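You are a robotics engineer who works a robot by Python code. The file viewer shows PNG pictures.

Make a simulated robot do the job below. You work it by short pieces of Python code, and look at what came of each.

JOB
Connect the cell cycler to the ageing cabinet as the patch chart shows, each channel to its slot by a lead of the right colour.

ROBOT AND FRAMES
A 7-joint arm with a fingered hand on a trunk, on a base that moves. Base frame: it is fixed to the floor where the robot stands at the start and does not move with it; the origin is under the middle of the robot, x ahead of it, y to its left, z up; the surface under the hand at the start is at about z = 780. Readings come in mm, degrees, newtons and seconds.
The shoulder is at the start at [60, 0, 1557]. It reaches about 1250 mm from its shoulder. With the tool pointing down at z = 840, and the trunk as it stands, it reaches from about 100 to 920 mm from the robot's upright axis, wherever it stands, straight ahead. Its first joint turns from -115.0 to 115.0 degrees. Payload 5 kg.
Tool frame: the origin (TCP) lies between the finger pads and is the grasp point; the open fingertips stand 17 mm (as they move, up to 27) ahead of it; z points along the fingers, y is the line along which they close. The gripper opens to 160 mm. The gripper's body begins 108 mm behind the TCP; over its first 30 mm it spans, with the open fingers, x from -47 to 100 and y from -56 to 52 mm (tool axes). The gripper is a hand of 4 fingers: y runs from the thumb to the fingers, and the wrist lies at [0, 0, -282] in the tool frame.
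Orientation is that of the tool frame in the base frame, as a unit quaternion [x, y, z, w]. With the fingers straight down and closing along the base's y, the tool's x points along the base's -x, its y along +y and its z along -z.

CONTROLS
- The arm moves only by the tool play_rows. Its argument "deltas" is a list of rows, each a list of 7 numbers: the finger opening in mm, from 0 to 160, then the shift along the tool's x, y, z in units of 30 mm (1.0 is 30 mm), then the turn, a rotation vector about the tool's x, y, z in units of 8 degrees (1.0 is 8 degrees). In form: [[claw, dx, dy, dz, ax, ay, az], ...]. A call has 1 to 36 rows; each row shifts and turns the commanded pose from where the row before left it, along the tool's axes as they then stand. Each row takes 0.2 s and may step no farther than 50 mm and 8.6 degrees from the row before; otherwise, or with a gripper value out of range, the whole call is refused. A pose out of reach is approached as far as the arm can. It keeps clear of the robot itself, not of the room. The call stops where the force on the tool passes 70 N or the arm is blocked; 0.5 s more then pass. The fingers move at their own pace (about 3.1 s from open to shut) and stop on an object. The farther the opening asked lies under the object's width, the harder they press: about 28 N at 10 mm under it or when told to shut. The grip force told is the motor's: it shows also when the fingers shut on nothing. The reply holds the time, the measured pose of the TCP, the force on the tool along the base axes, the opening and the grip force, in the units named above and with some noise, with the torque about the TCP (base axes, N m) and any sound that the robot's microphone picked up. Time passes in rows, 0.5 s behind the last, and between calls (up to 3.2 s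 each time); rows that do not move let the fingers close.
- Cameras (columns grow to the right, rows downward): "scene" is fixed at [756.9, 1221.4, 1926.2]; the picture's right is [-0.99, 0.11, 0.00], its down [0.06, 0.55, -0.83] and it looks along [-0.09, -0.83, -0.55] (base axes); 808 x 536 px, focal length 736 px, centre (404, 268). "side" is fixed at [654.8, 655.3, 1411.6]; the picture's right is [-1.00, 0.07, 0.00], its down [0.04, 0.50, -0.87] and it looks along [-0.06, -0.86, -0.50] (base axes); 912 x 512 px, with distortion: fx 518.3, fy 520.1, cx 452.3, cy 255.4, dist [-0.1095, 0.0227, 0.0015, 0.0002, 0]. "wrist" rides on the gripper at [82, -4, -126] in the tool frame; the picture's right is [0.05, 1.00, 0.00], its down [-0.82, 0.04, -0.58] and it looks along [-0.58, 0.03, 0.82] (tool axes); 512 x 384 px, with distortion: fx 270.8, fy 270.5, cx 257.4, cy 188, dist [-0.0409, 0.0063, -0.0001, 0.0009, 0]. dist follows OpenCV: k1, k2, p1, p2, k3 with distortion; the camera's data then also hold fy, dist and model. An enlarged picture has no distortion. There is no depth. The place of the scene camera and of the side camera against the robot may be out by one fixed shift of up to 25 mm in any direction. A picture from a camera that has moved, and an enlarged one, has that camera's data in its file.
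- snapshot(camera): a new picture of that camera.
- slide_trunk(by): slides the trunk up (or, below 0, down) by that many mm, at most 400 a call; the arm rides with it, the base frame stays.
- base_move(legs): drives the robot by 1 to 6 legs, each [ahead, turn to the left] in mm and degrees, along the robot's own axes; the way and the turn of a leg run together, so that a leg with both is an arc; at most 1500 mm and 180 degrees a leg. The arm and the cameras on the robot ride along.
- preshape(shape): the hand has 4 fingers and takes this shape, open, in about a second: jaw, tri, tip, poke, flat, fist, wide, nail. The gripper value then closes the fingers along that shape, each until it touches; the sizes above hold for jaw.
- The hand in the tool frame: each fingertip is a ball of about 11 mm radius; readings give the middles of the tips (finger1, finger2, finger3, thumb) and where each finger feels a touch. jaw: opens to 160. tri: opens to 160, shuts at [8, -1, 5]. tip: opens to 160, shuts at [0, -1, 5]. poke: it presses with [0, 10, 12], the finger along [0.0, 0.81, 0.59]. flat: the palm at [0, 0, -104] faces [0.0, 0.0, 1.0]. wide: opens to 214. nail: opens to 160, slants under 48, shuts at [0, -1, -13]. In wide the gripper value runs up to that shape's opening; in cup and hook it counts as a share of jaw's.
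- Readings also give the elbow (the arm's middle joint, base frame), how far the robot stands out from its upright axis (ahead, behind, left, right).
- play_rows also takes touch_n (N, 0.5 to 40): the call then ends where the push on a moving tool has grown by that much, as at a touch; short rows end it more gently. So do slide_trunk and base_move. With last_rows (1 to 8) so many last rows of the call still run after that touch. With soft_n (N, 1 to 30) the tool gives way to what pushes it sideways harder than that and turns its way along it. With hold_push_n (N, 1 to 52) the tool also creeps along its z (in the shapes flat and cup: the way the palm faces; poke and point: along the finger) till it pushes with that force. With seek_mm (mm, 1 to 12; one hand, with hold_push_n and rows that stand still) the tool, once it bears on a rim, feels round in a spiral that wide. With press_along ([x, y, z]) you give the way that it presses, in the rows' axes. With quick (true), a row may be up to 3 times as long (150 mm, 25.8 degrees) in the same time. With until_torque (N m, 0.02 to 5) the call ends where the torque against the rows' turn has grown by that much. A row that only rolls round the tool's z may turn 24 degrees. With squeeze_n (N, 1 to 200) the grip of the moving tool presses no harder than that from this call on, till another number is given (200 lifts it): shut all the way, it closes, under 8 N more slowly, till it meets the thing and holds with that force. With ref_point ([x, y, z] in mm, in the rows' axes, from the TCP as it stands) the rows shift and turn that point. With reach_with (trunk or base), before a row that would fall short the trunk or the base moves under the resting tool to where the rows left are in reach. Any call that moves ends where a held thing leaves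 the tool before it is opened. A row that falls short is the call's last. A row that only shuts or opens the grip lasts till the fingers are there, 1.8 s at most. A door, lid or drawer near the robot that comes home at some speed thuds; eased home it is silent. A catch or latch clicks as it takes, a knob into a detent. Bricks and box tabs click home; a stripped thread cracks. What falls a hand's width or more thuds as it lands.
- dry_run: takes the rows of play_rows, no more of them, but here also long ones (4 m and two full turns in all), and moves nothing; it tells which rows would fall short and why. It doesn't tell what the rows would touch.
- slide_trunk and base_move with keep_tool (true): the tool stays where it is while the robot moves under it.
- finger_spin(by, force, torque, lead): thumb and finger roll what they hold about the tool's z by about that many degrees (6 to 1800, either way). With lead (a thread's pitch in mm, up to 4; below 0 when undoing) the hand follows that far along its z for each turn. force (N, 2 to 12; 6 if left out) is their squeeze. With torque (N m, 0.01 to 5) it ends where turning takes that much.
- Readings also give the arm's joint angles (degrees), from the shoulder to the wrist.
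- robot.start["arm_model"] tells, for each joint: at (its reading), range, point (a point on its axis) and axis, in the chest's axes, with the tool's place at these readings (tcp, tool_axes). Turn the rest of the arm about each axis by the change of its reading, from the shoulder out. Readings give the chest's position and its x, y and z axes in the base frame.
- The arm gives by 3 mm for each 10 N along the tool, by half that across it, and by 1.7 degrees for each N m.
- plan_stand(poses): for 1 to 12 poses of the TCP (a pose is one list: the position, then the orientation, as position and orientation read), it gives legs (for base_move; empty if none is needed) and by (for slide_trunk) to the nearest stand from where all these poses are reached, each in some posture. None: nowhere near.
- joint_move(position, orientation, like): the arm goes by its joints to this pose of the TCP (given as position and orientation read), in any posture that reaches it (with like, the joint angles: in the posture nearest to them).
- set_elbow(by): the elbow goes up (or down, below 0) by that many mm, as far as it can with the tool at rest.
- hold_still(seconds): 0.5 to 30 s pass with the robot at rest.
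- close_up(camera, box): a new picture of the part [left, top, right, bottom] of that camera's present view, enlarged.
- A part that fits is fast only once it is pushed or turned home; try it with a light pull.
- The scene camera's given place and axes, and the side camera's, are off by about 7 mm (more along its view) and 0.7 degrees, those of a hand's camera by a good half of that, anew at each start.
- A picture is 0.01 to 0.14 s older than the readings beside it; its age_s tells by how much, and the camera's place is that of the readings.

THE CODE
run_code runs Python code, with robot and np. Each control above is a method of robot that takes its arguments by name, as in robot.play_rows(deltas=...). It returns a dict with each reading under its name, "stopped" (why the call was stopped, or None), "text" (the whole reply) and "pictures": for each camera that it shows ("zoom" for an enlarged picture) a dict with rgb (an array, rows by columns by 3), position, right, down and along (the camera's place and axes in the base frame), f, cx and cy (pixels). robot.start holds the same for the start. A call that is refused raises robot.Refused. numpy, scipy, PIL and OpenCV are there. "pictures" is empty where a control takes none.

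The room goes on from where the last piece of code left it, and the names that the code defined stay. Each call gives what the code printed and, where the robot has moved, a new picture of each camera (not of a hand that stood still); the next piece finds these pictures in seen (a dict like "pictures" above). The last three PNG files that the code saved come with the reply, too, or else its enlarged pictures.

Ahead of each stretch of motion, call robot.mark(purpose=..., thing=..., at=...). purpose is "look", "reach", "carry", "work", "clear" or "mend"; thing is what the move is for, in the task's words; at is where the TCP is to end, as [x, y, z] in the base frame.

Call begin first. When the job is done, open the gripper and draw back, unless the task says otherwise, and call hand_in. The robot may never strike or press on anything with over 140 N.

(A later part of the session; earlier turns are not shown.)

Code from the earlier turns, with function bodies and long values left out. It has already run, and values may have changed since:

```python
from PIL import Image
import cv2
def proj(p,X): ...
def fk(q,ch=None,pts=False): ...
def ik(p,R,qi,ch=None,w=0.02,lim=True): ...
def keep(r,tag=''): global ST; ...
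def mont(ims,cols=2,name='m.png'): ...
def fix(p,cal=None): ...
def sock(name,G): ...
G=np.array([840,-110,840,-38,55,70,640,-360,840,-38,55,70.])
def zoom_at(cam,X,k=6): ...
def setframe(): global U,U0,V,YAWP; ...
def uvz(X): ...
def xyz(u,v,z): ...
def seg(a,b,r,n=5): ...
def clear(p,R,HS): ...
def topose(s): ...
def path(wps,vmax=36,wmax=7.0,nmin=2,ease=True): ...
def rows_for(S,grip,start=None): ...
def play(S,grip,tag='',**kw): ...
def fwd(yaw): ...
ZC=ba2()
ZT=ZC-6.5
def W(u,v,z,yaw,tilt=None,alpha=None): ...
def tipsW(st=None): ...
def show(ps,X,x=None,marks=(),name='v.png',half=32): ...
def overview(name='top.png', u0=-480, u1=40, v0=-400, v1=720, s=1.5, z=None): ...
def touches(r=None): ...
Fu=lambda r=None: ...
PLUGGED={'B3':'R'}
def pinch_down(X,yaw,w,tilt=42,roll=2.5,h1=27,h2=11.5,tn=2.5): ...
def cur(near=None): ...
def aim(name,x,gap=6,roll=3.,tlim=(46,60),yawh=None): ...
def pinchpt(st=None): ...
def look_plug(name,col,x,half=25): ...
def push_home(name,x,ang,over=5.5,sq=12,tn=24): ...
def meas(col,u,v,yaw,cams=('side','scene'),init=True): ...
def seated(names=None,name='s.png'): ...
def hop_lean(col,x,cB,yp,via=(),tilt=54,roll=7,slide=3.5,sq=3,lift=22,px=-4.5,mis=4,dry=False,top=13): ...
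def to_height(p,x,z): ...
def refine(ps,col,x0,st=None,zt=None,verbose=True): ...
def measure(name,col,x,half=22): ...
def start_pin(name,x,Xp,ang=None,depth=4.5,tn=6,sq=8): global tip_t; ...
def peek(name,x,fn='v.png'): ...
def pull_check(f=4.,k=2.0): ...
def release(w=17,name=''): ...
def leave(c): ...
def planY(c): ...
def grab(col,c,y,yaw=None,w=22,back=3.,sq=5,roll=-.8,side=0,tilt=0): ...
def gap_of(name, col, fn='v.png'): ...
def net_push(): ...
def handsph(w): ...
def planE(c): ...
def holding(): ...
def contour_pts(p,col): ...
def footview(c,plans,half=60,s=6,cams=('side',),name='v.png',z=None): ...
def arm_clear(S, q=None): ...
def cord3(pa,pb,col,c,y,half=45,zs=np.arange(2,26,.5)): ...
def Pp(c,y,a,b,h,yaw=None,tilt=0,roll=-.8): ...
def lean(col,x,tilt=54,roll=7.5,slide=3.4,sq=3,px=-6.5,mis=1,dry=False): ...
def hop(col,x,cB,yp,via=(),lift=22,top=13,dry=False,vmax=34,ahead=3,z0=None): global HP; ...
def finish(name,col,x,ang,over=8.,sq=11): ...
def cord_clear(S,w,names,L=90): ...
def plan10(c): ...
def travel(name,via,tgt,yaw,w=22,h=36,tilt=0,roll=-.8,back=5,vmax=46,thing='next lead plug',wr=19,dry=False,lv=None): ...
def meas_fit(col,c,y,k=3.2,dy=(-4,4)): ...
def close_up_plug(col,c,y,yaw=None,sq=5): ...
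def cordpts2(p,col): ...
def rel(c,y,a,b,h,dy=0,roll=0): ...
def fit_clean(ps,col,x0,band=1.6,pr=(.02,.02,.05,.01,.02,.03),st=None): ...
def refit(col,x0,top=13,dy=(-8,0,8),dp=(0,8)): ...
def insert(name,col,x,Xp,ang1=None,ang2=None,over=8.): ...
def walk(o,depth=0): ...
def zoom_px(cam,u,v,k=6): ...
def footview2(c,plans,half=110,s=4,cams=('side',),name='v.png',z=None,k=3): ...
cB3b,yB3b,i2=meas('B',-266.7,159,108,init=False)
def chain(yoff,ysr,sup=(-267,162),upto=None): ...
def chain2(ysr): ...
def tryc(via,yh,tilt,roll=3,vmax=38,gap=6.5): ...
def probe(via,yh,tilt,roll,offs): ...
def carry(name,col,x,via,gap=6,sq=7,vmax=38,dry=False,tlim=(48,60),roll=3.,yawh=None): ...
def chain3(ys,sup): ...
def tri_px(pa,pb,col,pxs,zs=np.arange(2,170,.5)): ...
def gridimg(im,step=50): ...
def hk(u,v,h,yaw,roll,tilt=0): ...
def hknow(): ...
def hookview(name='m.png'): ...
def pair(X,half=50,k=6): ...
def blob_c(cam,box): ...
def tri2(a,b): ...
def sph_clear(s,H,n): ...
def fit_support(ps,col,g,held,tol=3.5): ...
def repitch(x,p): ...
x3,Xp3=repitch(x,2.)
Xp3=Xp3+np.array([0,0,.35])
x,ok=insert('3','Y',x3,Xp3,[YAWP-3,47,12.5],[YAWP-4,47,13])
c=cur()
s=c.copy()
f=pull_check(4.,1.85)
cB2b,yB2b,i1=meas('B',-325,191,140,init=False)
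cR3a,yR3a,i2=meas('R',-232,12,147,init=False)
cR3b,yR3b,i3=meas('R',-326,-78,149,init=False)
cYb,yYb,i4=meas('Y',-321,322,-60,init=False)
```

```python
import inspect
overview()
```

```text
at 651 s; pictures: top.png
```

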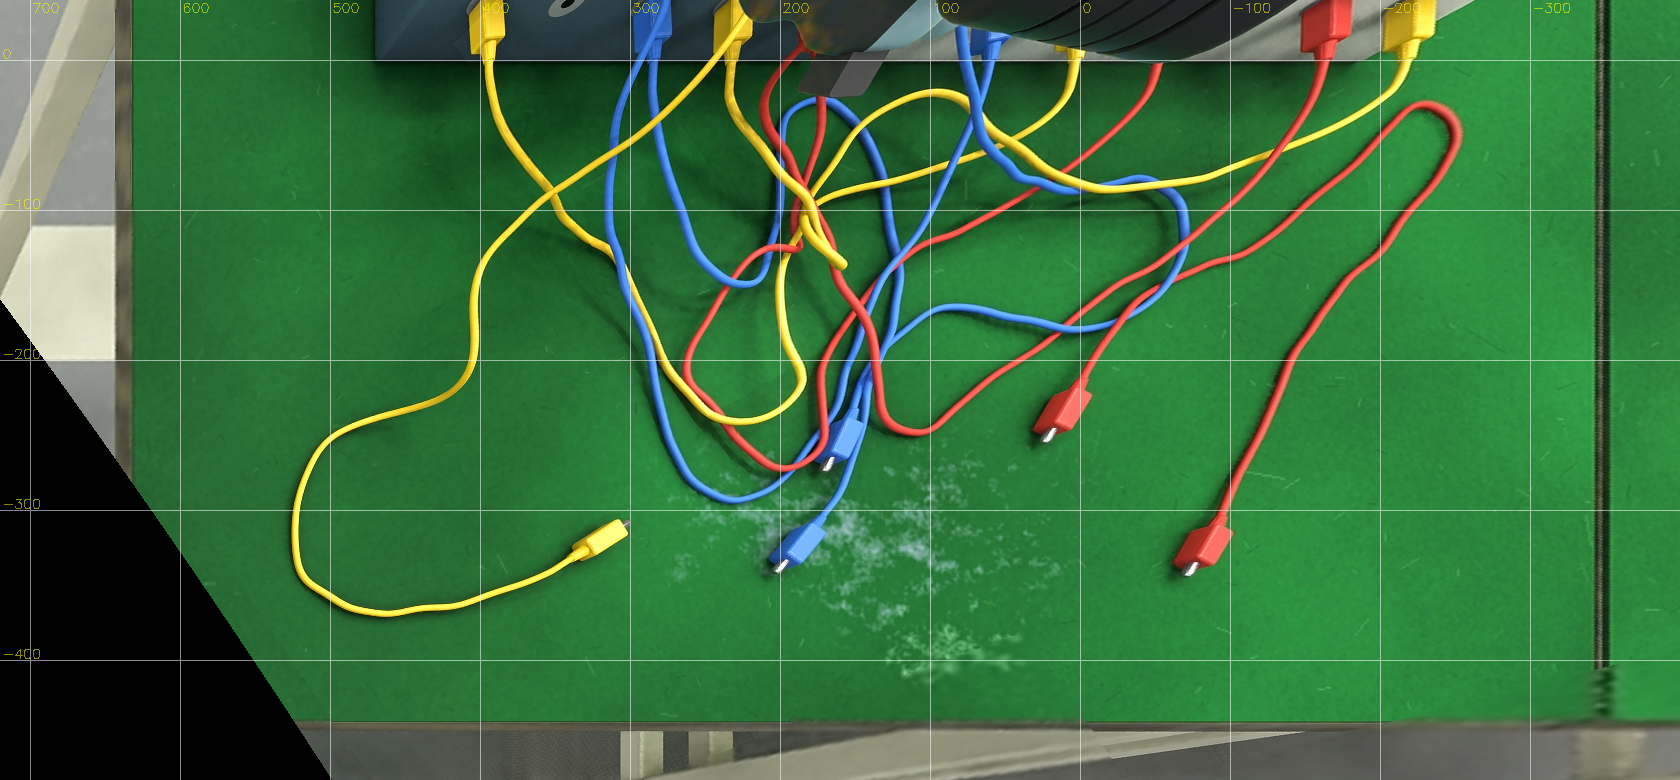

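```python
a=pair(sock('3',G)-20*U,half=130,k=3)
print(cur(),uvz(cur()[:3]),ST['joint angles'],ST['fingertips'],ST['ft_force'],ST['ft_torque'])
print(uvz(tipsW()))
print(uvz(cB2b),yB2b-YAWP,uvz(cB3b),yB3b-YAWP, uvz(cR3a),yR3a-YAWP,uvz(cR3b),yR3b-YAWP,uvz(cYb),yYb-YAWP)
```

```text
[ 754.74 -172.94  891.14  -44.93   47.     12.82] [-18.65 323.71 891.14] [-19.7, 68.7, -22.3, 106.9, 65.0, -27.0, 77.5] [[30.1, 95.1, 4.2], [0.5, 10.6, 4.7], [-29.9, 94.7, 4.4], [-0.5, -13.2, 2.8]] [2.8, -1.6, 0.1] [-0.04, 0.01, -0.02]
[[-10.17 234.21 934.38]
 [-19.97 313.61 894.18]
 [-51.81 230.09 891.37]
 [-19.06 337.02 889.45]]
[-324.97  190.94  787.08] 140.48532624431093 [-267.14  159.14  787.08] 109.79918887901059 [-236.1    15.31  787.08] 149.3282494187608 [-326.32  -77.8   787.08] 149.2866425930758 [-321.42  322.61  787.08] -57.50985816301871
at 651 s; pictures: t.png
```

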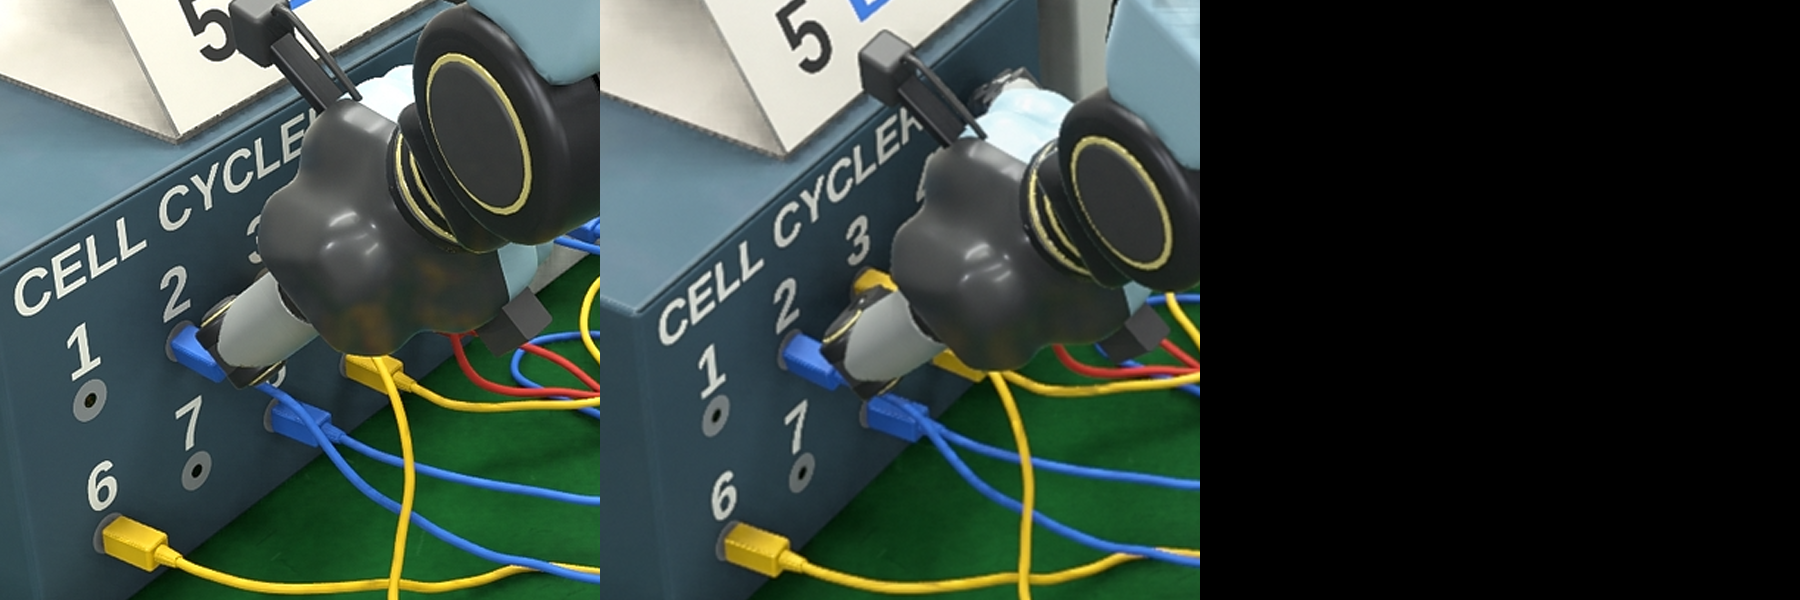

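```python
def chain4(y0,y1,sup=(-236,15),tgt=(-47.7,893),yend=None,cP=None,yP=None):
    # y0: rel yaw (unwrapped) at the pick, y1: rel yaw at the support
    cP=cB2b if cP is None else cP
    c=cur();y=YAWP+y0;yend=360*round(y1/360) if yend is None else yend;a=uvz(cP);r0=c[3]-YAWP
    wp=[c,leave(c),W(-140,300,960,YAWP+r0+(y0-r0)*.15,35,2),W(-260,240,930,YAWP+r0+(y0-r0)*.6,8,0),Pp(cP,y,-6,0,40),Pp(cP,y,-6,0,13),
        W((a[0]+sup[0])/2,(a[1]+sup[1])/2,850,YAWP+(y0+y1)/2,0,0),W(*sup,806,YAWP+y1,0,0),W(*sup,803,YAWP+y1,54,7.5),W(-160,tgt[0],880,YAWP+yend-6,54,6),W(-34,*tgt,YAWP+yend-4,50,3),W(-12,*tgt,YAWP+yend-5,50,3)]
    parts_=[path(wp[:5],vmax=140,wmax=24,ease=False),wp[5][None],path(wp[5:8],vmax=140,wmax=24,ease=False),path(wp[7:9],vmax=140,wmax=20,ease=False),path(wp[8:],vmax=110,wmax=20,ease=False)]
    return np.vstack(parts_),np.cumsum([len(p) for p in parts_])
for y0,y1 in ((140,-31),(-220,-31),(140,329),(-220,-391)):
    S,n=chain4(y0,y1)
    try: print(y0,y1,n,robot.dry_run(deltas=rows_for(S[:36],0))['text'][:500])
    except Exception as e: print(y0,y1,n,e)
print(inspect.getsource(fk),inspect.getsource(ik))
print(robot.start['arm_model'])
```

```text
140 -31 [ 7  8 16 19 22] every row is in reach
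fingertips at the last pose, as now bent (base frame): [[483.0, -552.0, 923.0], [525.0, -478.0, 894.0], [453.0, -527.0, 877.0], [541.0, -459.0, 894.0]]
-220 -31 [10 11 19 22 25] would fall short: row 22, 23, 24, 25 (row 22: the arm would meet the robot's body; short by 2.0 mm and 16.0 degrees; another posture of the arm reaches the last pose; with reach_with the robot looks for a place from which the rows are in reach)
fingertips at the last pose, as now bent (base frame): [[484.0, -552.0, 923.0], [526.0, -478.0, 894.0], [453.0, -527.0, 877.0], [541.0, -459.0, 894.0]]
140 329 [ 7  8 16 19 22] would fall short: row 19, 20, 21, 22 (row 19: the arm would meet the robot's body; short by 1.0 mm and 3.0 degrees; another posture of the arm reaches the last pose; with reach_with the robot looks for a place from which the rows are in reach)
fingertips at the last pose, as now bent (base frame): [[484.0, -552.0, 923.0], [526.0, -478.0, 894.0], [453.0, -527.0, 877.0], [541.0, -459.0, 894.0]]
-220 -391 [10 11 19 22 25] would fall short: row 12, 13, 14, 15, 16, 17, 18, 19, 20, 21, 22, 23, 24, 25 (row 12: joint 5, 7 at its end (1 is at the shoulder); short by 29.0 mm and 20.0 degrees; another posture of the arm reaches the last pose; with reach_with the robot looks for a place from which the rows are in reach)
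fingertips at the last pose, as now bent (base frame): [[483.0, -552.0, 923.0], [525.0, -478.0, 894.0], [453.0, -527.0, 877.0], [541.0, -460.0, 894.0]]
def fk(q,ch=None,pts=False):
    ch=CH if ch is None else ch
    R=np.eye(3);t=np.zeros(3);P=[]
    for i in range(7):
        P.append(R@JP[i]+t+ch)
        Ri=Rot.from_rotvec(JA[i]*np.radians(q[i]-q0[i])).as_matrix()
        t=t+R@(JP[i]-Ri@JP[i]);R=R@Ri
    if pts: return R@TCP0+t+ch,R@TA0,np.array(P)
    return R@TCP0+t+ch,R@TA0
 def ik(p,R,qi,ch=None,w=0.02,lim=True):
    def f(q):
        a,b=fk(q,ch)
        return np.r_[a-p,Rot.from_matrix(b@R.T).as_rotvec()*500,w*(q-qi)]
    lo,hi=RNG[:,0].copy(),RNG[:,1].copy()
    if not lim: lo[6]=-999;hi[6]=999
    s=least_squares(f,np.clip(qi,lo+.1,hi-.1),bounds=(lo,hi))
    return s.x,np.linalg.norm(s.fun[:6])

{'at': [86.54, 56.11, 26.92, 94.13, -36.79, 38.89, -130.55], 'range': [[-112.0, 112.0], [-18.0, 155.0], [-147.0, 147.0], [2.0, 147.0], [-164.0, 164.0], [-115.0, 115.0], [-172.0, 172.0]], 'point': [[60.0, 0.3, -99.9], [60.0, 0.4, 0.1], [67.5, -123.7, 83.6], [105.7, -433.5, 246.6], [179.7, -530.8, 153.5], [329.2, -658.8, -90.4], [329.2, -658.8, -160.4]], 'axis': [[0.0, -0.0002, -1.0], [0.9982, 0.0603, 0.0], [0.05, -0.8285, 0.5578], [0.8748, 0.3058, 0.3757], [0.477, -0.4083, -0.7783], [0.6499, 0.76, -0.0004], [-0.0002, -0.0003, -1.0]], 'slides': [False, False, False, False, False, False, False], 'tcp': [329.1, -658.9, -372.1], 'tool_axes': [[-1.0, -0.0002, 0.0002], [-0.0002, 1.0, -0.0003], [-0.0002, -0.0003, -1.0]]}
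at 651 s; pictures: scene, wrist, side
```

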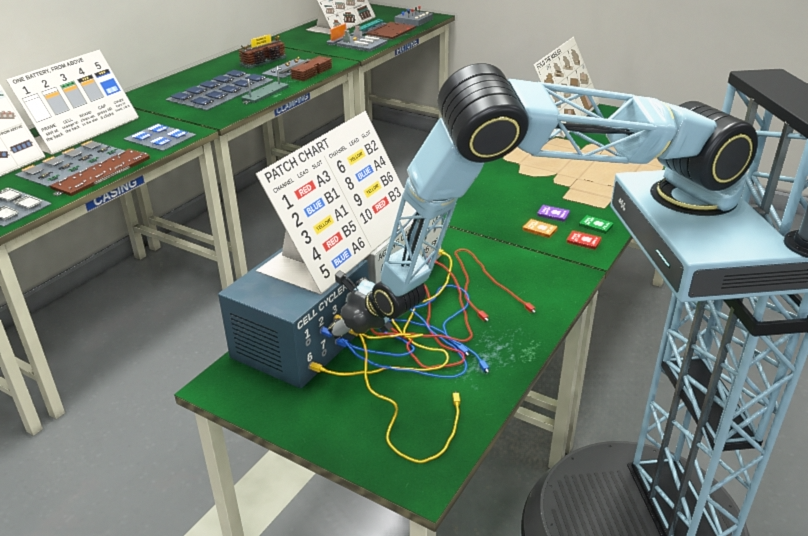

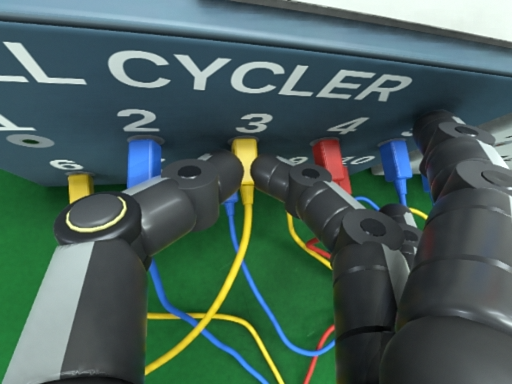

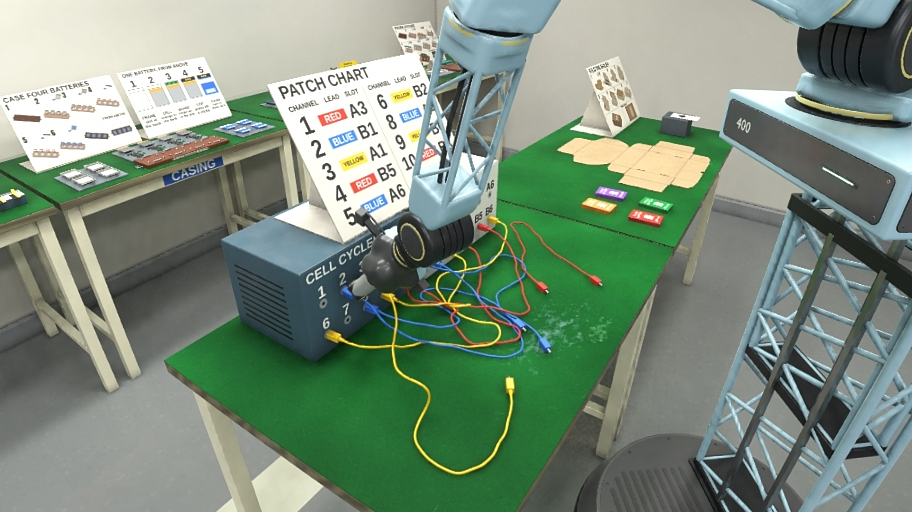

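```python
def handsph_(w,sy,sz,h=None):
    h=w/2+11 if h is None else h
    S=seg((30,30,-115),(30,sy,sz),11.5,12)+seg((-30,30,-115),(-30,sy,sz),11.5,12)
    k=h-16
    S+=seg((0,30,-115),(0,53+.6*k,-56),15)+seg((0,53+.6*k,-56),(0,38+.85*k,-17),13,4)+seg((0,38+.85*k,-17),(0,h,6),11.5,3)
    S+=seg((0,-35,-130),(0,-59-.7*k,-56),16)+seg((0,-59-.7*k,-56),(0,-32-.9*k,-21),15,4)+seg((0,-32-.9*k,-21),(0,-h-1,5),13,3)
    S+=[np.array([x,y,-135,35]) for x in(-25,20) for y in(-22,22)]+[np.array([92,0,-137,18])]+seg((0,0,-170),(0,0,-282),48)
    return np.array(S)
H=handsph_(0,95,4,16)
for tilt in (0,8,15,22,30):
    for roll in (-20,-10,0):
        o=[]
        for yw in (-5,0,5):
            s=W(-19,-152,890.4,YAWP+yw,tilt,roll);p,R=topose(s);cl=clear(p,R,H)
            X=uvz(H[:,:3]@R.T+p);db=np.linalg.norm(np.maximum(np.maximum(np.array((0,-192,700))-X,X-np.array((230,472,967))),0),axis=1)-H[:,3]
            o.append((round(cl[0],1),round(cl[1]),H[db.argmin(),:3].round().astype(int).tolist()))
        print(tilt,roll,o)
X=xyz(0,-150,940);ps=[zoom_at('side',X,4),zoom_at('scene',X,4)]
ims=[]
for p in ps:
    im=p['rgb'].copy();q=fix(p)
    for a,b in (((0,-192,781),(0,-192,967)),((0,-192,967),(0,100,967)),((0,-192,967),(230,-192,967)),((12,-95,972),(174,-95,1235))):
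        uv=proj(q,np.array([xyz(*a),xyz(*b)]));cv2.line(im,tuple(uv[0].astype(int)),tuple(uv[1].astype(int)),(255,0,255),1)
    ims.append(cv2.resize(im,(808,520)))
Image.fromarray(np.hstack(ims)).save('e.png')
```

```text
0 -20 [(np.float64(0.0), 20, [0, -59, -56]), (np.float64(3.0), 22, [0, -59, -56]), (np.float64(2.5), 25, [0, 38, -17])]
0 -10 [(np.float64(-1.1), 15, [0, -59, -56]), (np.float64(3.0), 18, [0, -59, -56]), (np.float64(2.4), 22, [0, 38, -17])]
0 0 [(np.float64(-2.1), 11, [0, -59, -56]), (np.float64(2.1), 15, [30, 48, -83]), (np.float64(-0.7), 18, [30, 54, -72])]
8 -20 [(np.float64(4.6), 27, [0, -17, 5]), (np.float64(6.0), 30, [0, -17, 5]), (np.float64(5.6), 33, [0, 38, -17])]
8 -10 [(np.float64(4.6), 22, [0, -17, 5]), (np.float64(6.0), 26, [0, -17, 5]), (np.float64(5.5), 30, [0, 38, -17])]
8 0 [(np.float64(4.5), 22, [0, -17, 5]), (np.float64(2.6), 26, [30, 54, -72]), (np.float64(0.9), 31, [30, 54, -72])]
15 -20 [(np.float64(4.7), 33, [0, -17, 5]), (np.float64(6.1), 36, [0, -17, 5]), (np.float64(6.0), 39, [0, 16, 6])]
15 -10 [(np.float64(4.6), 29, [0, -17, 5]), (np.float64(6.1), 34, [0, -17, 5]), (np.float64(5.9), 38, [0, 16, 6])]
15 0 [(np.float64(4.6), 31, [0, -17, 5]), (np.float64(6.1), 36, [0, -17, 5]), (np.float64(3.3), 40, [30, 54, -72])]
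22 -20 [(np.float64(4.7), 39, [0, -17, 5]), (np.float64(6.1), 42, [0, -17, 5]), (np.float64(5.9), 46, [0, 16, 6])]
22 -10 [(np.float64(4.6), 36, [0, -17, 5]), (np.float64(6.1), 41, [0, -17, 5]), (np.float64(5.8), 45, [0, 16, 6])]
22 0 [(np.float64(4.6), 39, [0, -17, 5]), (np.float64(6.1), 43, [0, -17, 5]), (np.float64(5.8), 48, [0, 16, 6])]
30 -20 [(np.float64(4.7), 46, [0, -17, 5]), (np.float64(6.1), 50, [0, -17, 5]), (np.float64(5.8), 54, [0, 16, 6])]
30 -10 [(np.float64(4.6), 45, [0, -17, 5]), (np.float64(6.1), 49, [0, -17, 5]), (np.float64(5.7), 53, [0, 16, 6])]
30 0 [(np.float64(4.6), 47, [0, -17, 5]), (np.float64(6.1), 52, [0, -17, 5]), (np.float64(5.7), 57, [0, 16, 6])]
at 651 s; pictures: e.png
```

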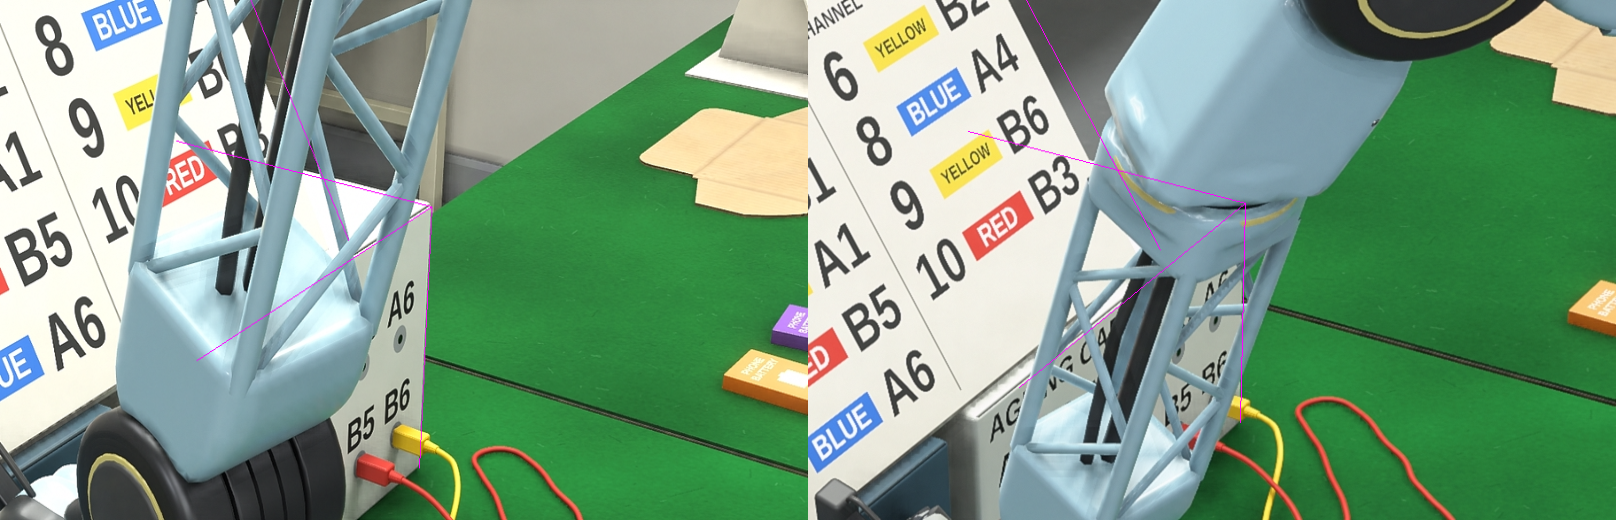

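```python
c=cur()
via=[W(-130,322,945,YAWP-18,38,5),W(-270,326,900,YAWP-45,10,0)]
S=travel('3',via,cYb,yYb,w=22,back=6,h=36,wr=17,dry=True)
print(uvz(S[:,:3]).round()[:6], cord_clear(S[:6],21,['2','5','4']))
ys=yB2b-180
wp=[Pp(cYb,yYb,-6,0,13),W(-322,260,825,YAWP-48,0,0),Pp(cB2b,ys,-3,0,26),Pp(cB2b,ys,-3,0,23,tilt=54,roll=7.5),W(-200,150,890,YAWP-18,54,7),W(-52,108.6,897,YAWP-4,52,4),W(-34,108.6,893,YAWP-4,52,3),W(-12,108.6,893,YAWP-5,52,3)]
S2=np.vstack([S[::2],S[-1],wp[0],path(wp[:3],vmax=140,wmax=24,ease=False),path(wp[2:4],vmax=140,wmax=14,ease=False),path(wp[3:],vmax=60,wmax=14,ease=False)])
print(len(S2),robot.dry_run(deltas=rows_for(S2,0))['text'][:400])
print(ST['joint angles'])
footview2(cYb,[(Pp(cYb,yYb,-6,0,12),22),(Pp(cB2b,ys,-3,0,23,tilt=54,roll=7.5),10)],half=230,s=2,k=1.8)
```

```text
13 [ 9.36 33.79 23.39] plugged [ 25.  57.  88. 114. 136. 156. 175. 187. 198. 207. 216. 221.]
every row is in reach
fingertips at the last pose, as now bent (base frame): [[416.0, -4.0, 817.0], [502.0, 19.0, 817.0], [421.0, 56.0, 817.0], [526.0, 17.0, 820.0]]
[[ -25.  324.  907.]
 [ -51.  323.  927.]
 [ -91.  322.  940.]
 [-127.  322.  945.]
 [-160.  322.  943.]
 [-187.  323.  938.]] [ 9. 30. 49. 68. 84. 99.]
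21 every row is in reach
fingertips at the last pose, as now bent (base frame): [[578.0, -427.0, 923.0], [621.0, -354.0, 894.0], [549.0, -404.0, 876.0], [636.0, -335.0, 894.0]]
[-19.7, 68.7, -22.3, 106.9, 65.0, -27.0, 77.5]
at 651 s; pictures: scene, wrist, side, v.png
```

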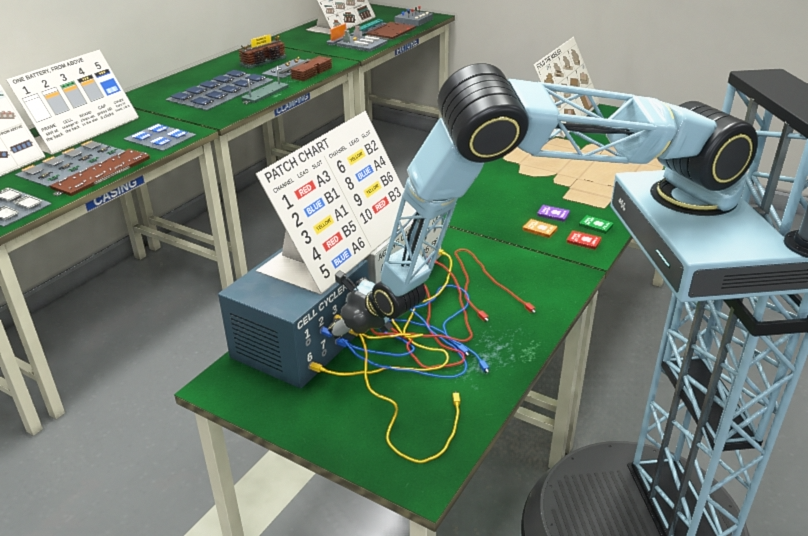

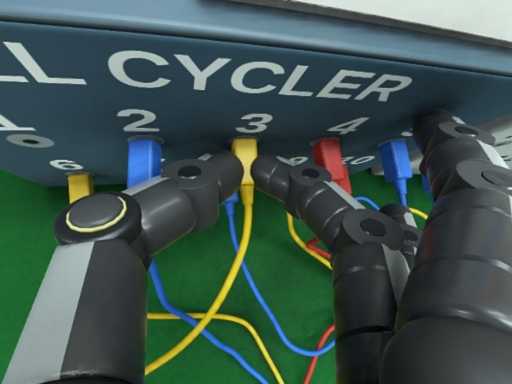

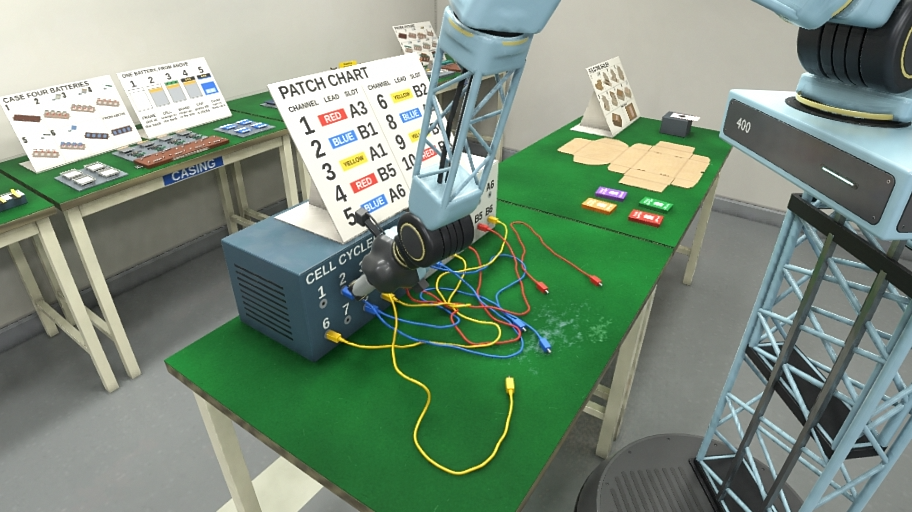

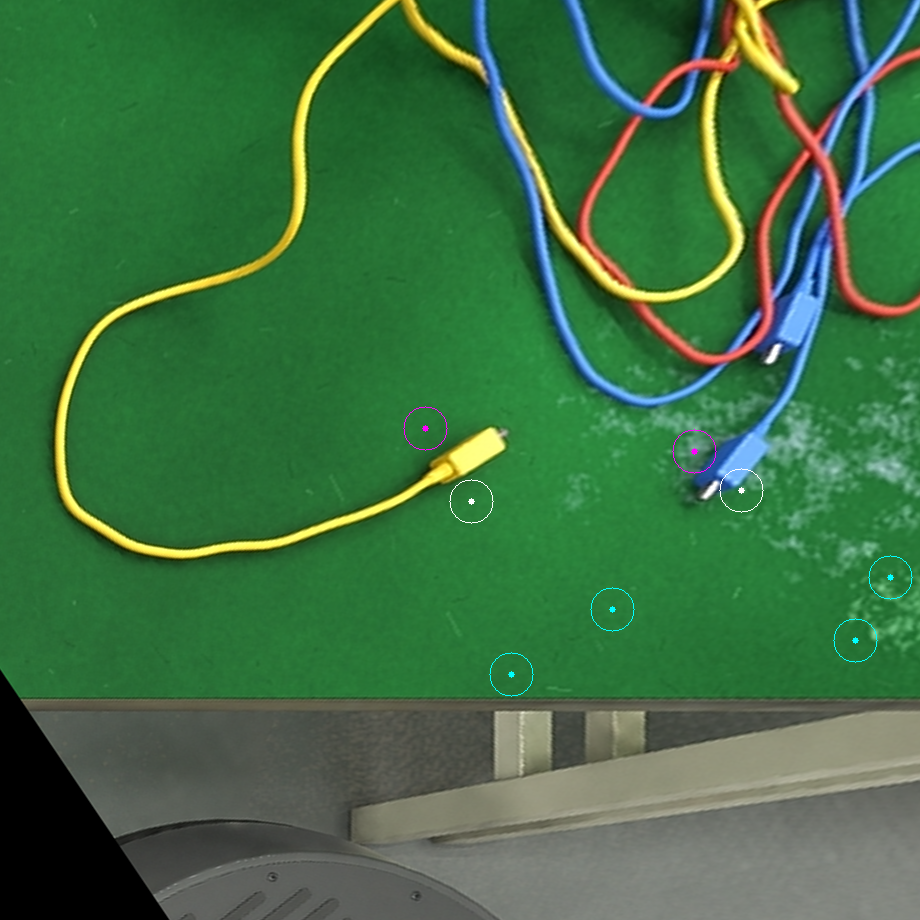

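```python
release(17,'3')
print(ST['fingertips'],touches(),uvz(tipsW()).round())
a=pair(sock('4',G)-40*U,half=110,k=3)
```

```text
t 652.4 stopped: None | pinch [ 754.45 -172.73  890.73  -44.59   46.87   12.83] uvz [-19.01 323.7  890.73] | F [-3.7, -0.8, 0.7] T [0.07, -0.05, 0.04] | w 18.5 0.0 | q [-19.6, 68.6, -22.2, 107.1, 64.4, -27.1, 77.8]
    fingertips: [[30.1, 95.1, 4.2], [0.0, 16.7, 6.3], [-29.9, 94.7, 4.4], [0.1, -19.5, 1.6]]
    touch: [-, -, -, [2.7, -48.1, -16.2]]
    joints allow a turn about the tool's z of: [160.0, -330.0]
[[30.1, 95.1, 4.2], [0.0, 16.7, 6.3], [-29.9, 94.7, 4.4], [0.1, -19.5, 1.6]] [None, None, None, [2.7, -48.1, -16.2]] [[-10. 234. 934.]
 [-20. 307. 894.]
 [-52. 230. 891.]
 [-19. 343. 889.]]
at 652 s; pictures: scene, wrist, side, t.png
```

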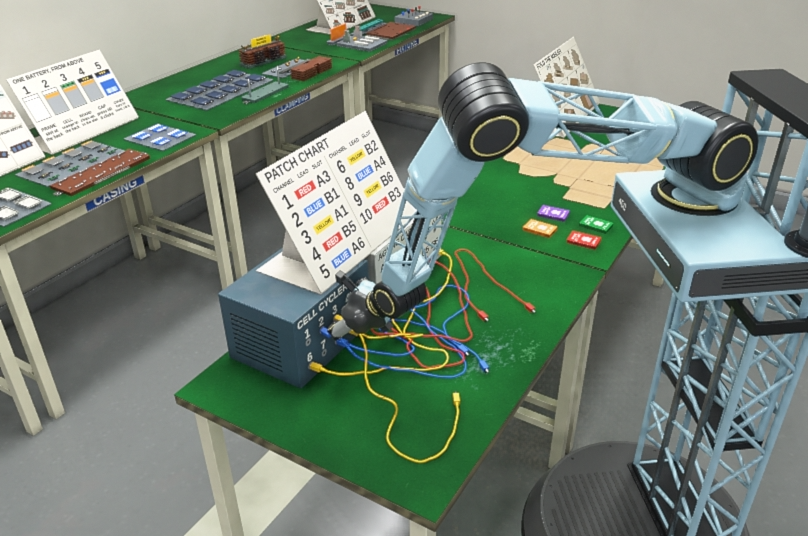

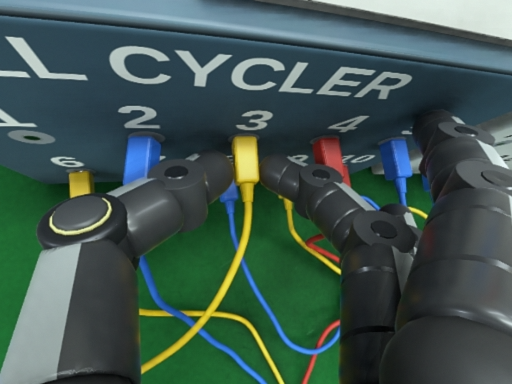

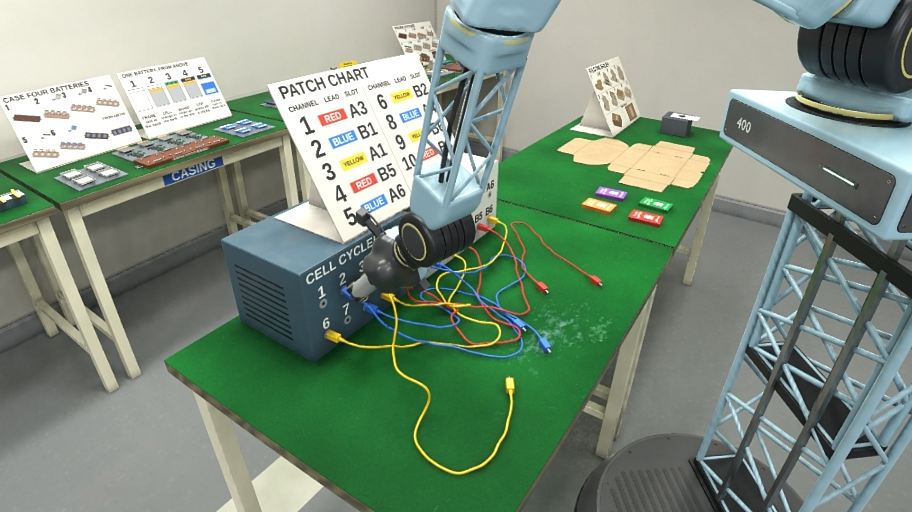

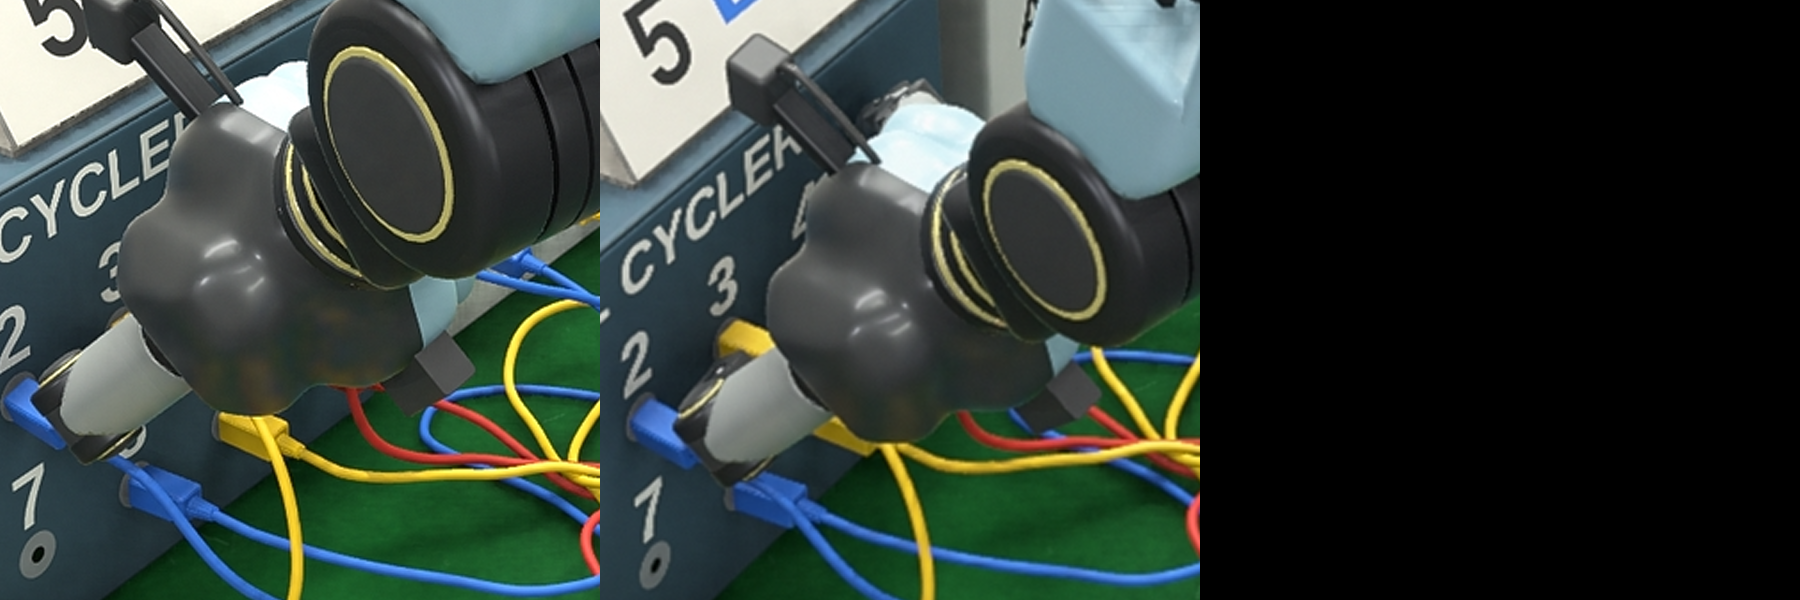

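```python
r=travel(None,via,cYb,yYb,w=22,back=6,h=36,wr=17,thing='yellow lead plug for A1')
xx,p=meas_fit('Y',cYb,yYb);print(uvz(xx[:3]),xx[3]-YAWP);show([p,zoom_at('side',cYb),zoom_at('scene',cYb)],xx[:3],xx,half=50)
seated(['2','3','4','5'])
```

```text
13 [ 9.87 33.47 23.39] plugged [ 25.  57.  88. 114. 136. 156. 175. 187. 198. 207. 216. 221.]
t 655.4 stopped: None | pinch [517.07  19.57 816.5  -95.43   0.21  -0.74] uvz [-324.42  331.12  816.5 ] | F [-0.7, -0.1, -0.1] T [-0.02, 0.0, 0.0] | w 22.8 0.0 | q [-14.5, 62.3, -12.2, 124.8, 124.2, 12.6, 69.4]
    fingertips: [[29.6, 123.0, -15.2], [-0.3, 21.1, 5.9], [-30.5, 122.2, -12.7], [0.5, -22.8, 5.1]]
    joints allow a turn about the tool's z of: [140.0, -280.0]
refined [-320.51  323.    787.08] above flat 0.0 yaw,pitch,roll [-57.9   3.9  -0.4] pin score 0.98
[-320.51  323.    787.08] -57.94267148775916
fit6 [-13.51 376.85 890.05] above flat 103.0 yaw,pitch,roll [ -2.7    2.39 -17.78] [371, 304] 0.085
    2 centre - hole [-13.5   0.8  -0.4]
fit6 [-12.75 323.81 889.97] above flat 102.9 yaw,pitch,roll [-0.09  1.9  -5.09] [355, 293] 0.048
    3 centre - hole [-12.7  -0.2  -0.5]
fit6 [-12.82 271.   890.39] above flat 103.3 yaw,pitch,roll [ 3.61  1.19 -0.68] [340, 290] 0.119
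    4 centre - hole [-12.8  -0.9  -0.1]
fit6 [-13.21 219.52 890.76] above flat 103.7 yaw,pitch,roll [2.08 0.85 0.27] [324, 281] 0.121
    5 centre - hole [-13.2  -0.3   0.3]
at 655 s; pictures: scene, wrist, side, v.png, s.png
```

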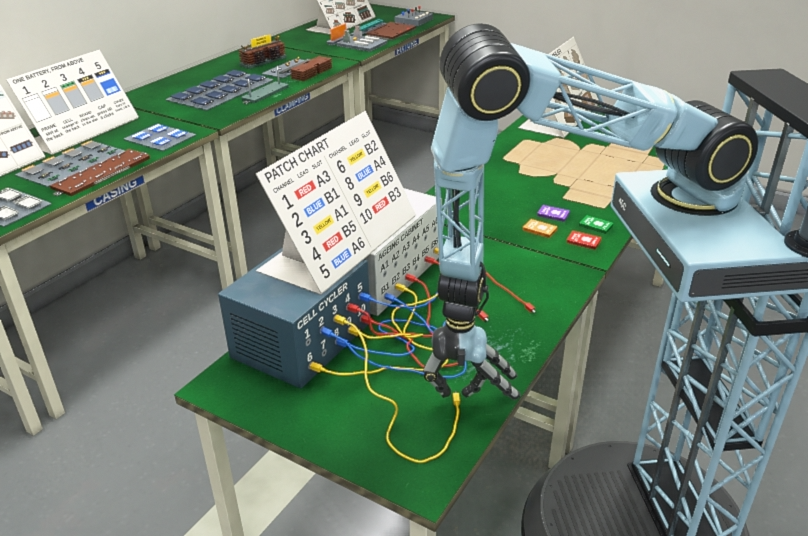

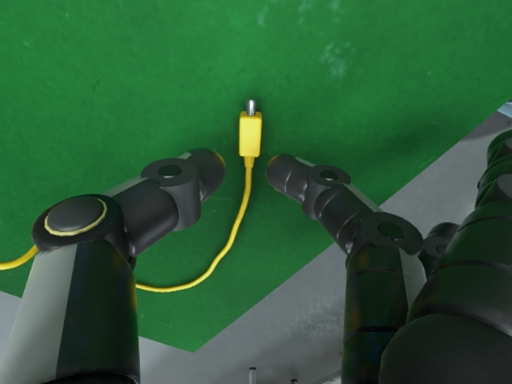

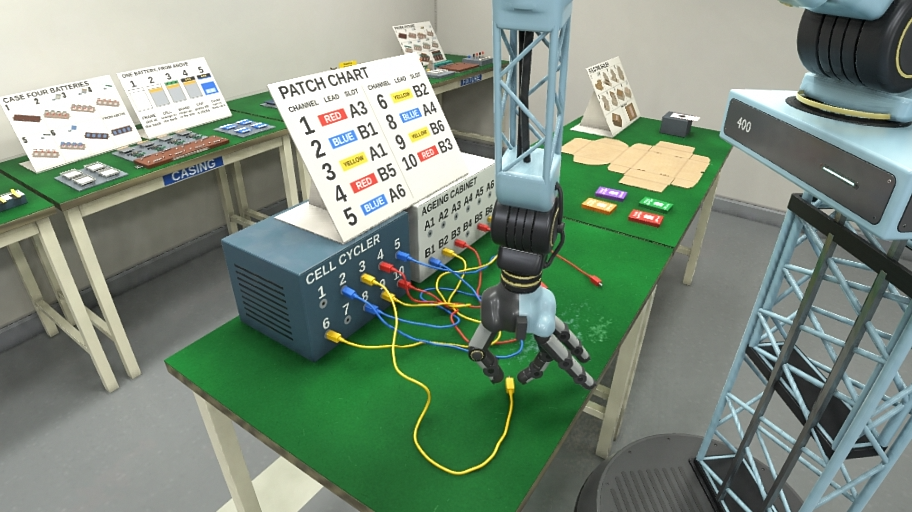

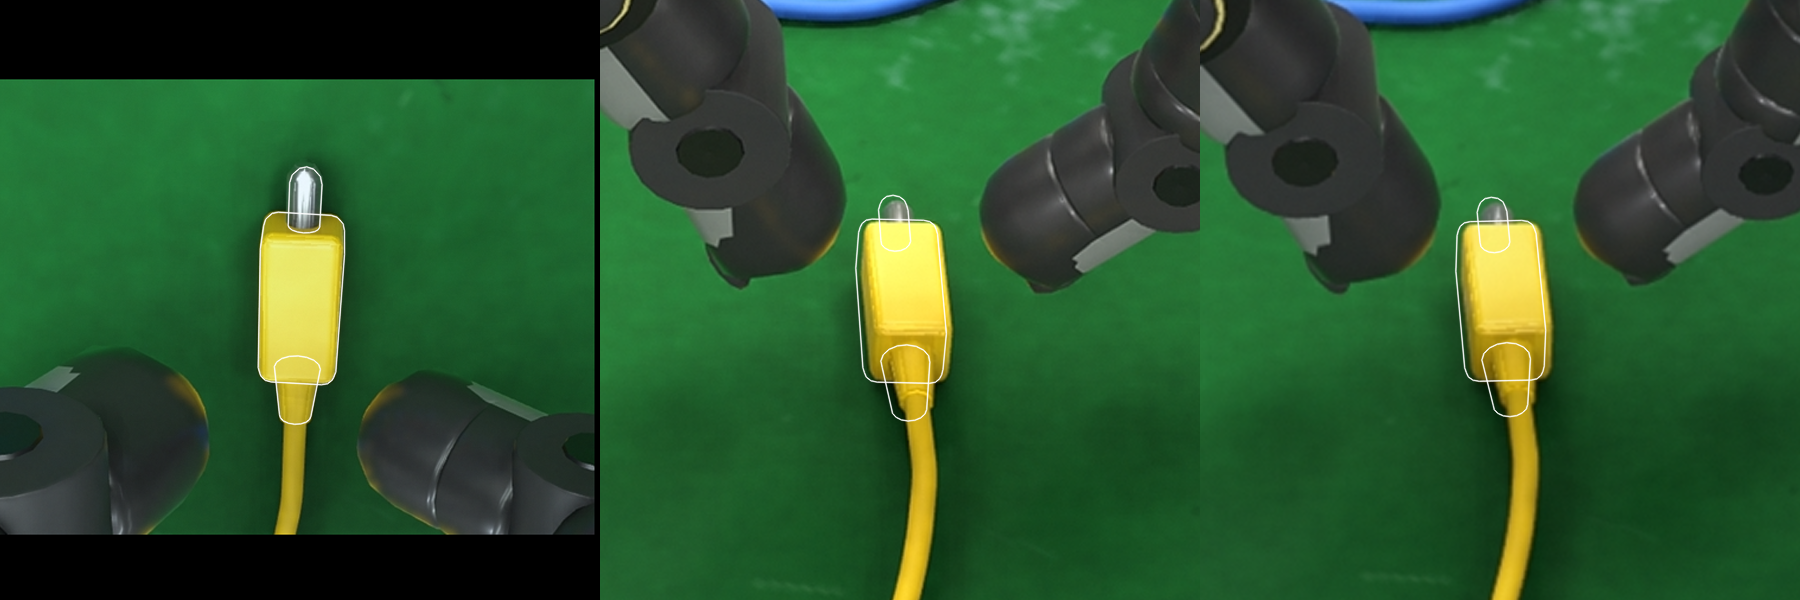

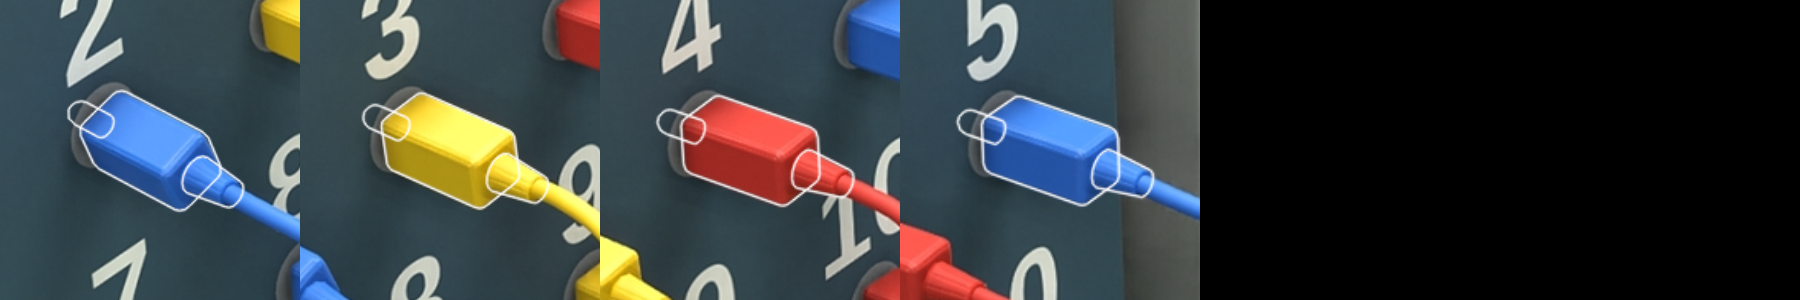

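```python
y=(xx[3]+yYb)/2;cc=np.r_[(xx[:2]+cYb[:2])/2,ZC]
pinch_down(cc-fwd(y)*5.8,y,22,0,-.8,h1=27,h2=9,tn=2.5)
xA=close_up_plug('Y',cc,y);xA[4:]=0
```

```text
t 657.4 stopped: stopped in row 7: the force on the tool changed by as much as was asked; the commanded pose now lies on the row's line, as far along as the tool got | pinch [514.56  15.18 794.4  -95.35   0.13  -0.66] uvz [-323.73  326.11  794.4 ] | F [0.0, -0.1, 2.2] T [0.02, 0.03, 0.02] | w 22.4 0.0 | q [-15.7, 65.5, -13.6, 123.3, 125.8, 14.8, 68.6]
    fingertips: [[29.6, 123.0, -15.2], [-0.3, 21.1, 5.9], [-30.5, 122.2, -12.7], [0.5, -22.8, 5.1]]
    touch: [-, [-1.9, 18.4, 18.8], -, -]
    joints allow a turn about the tool's z of: [140.0, -250.0]
   tip heights [32.88 12.88 30.25 14.18]
t 659.1 stopped: None | pinch [514.6   15.22 794.9  -95.36  -0.29  -1.04] uvz [-323.72  326.17  794.9 ] | F [0.4, 0.3, 0.9] T [-0.02, -0.01, 0.04] | w 7.1 4.8 | q [-15.9, 65.6, -14.0, 123.6, 126.2, 15.8, 68.2]
    mean force: [-0.28, 0.07, 1.44]
    fingertips: [[30.1, 110.2, -3.7], [-0.1, 15.0, 6.2], [-30.3, 111.6, -3.8], [0.2, -16.7, 3.8]]
    touch: [-, [-0.2, 6.2, 7.6], -, [-0.7, -7.4, 4.5]]
    joints allow a turn about the tool's z of: [140.0, -250.0]
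   tip heights [21.06 13.05 21.44 16.02]
holding True
refined [-320.51  323.56  787.08] above flat 0.0 yaw,pitch,roll [-57.4   4.1   4.8] pin score 1.0
finger, thumb in plug frame [ -3.63 -15.65   8.17] [-2.94 16.14  8.43] mid [-3.29  0.24  8.3 ]
mismatch 0.3
at 659 s; pictures: scene, wrist, side, v.png
```

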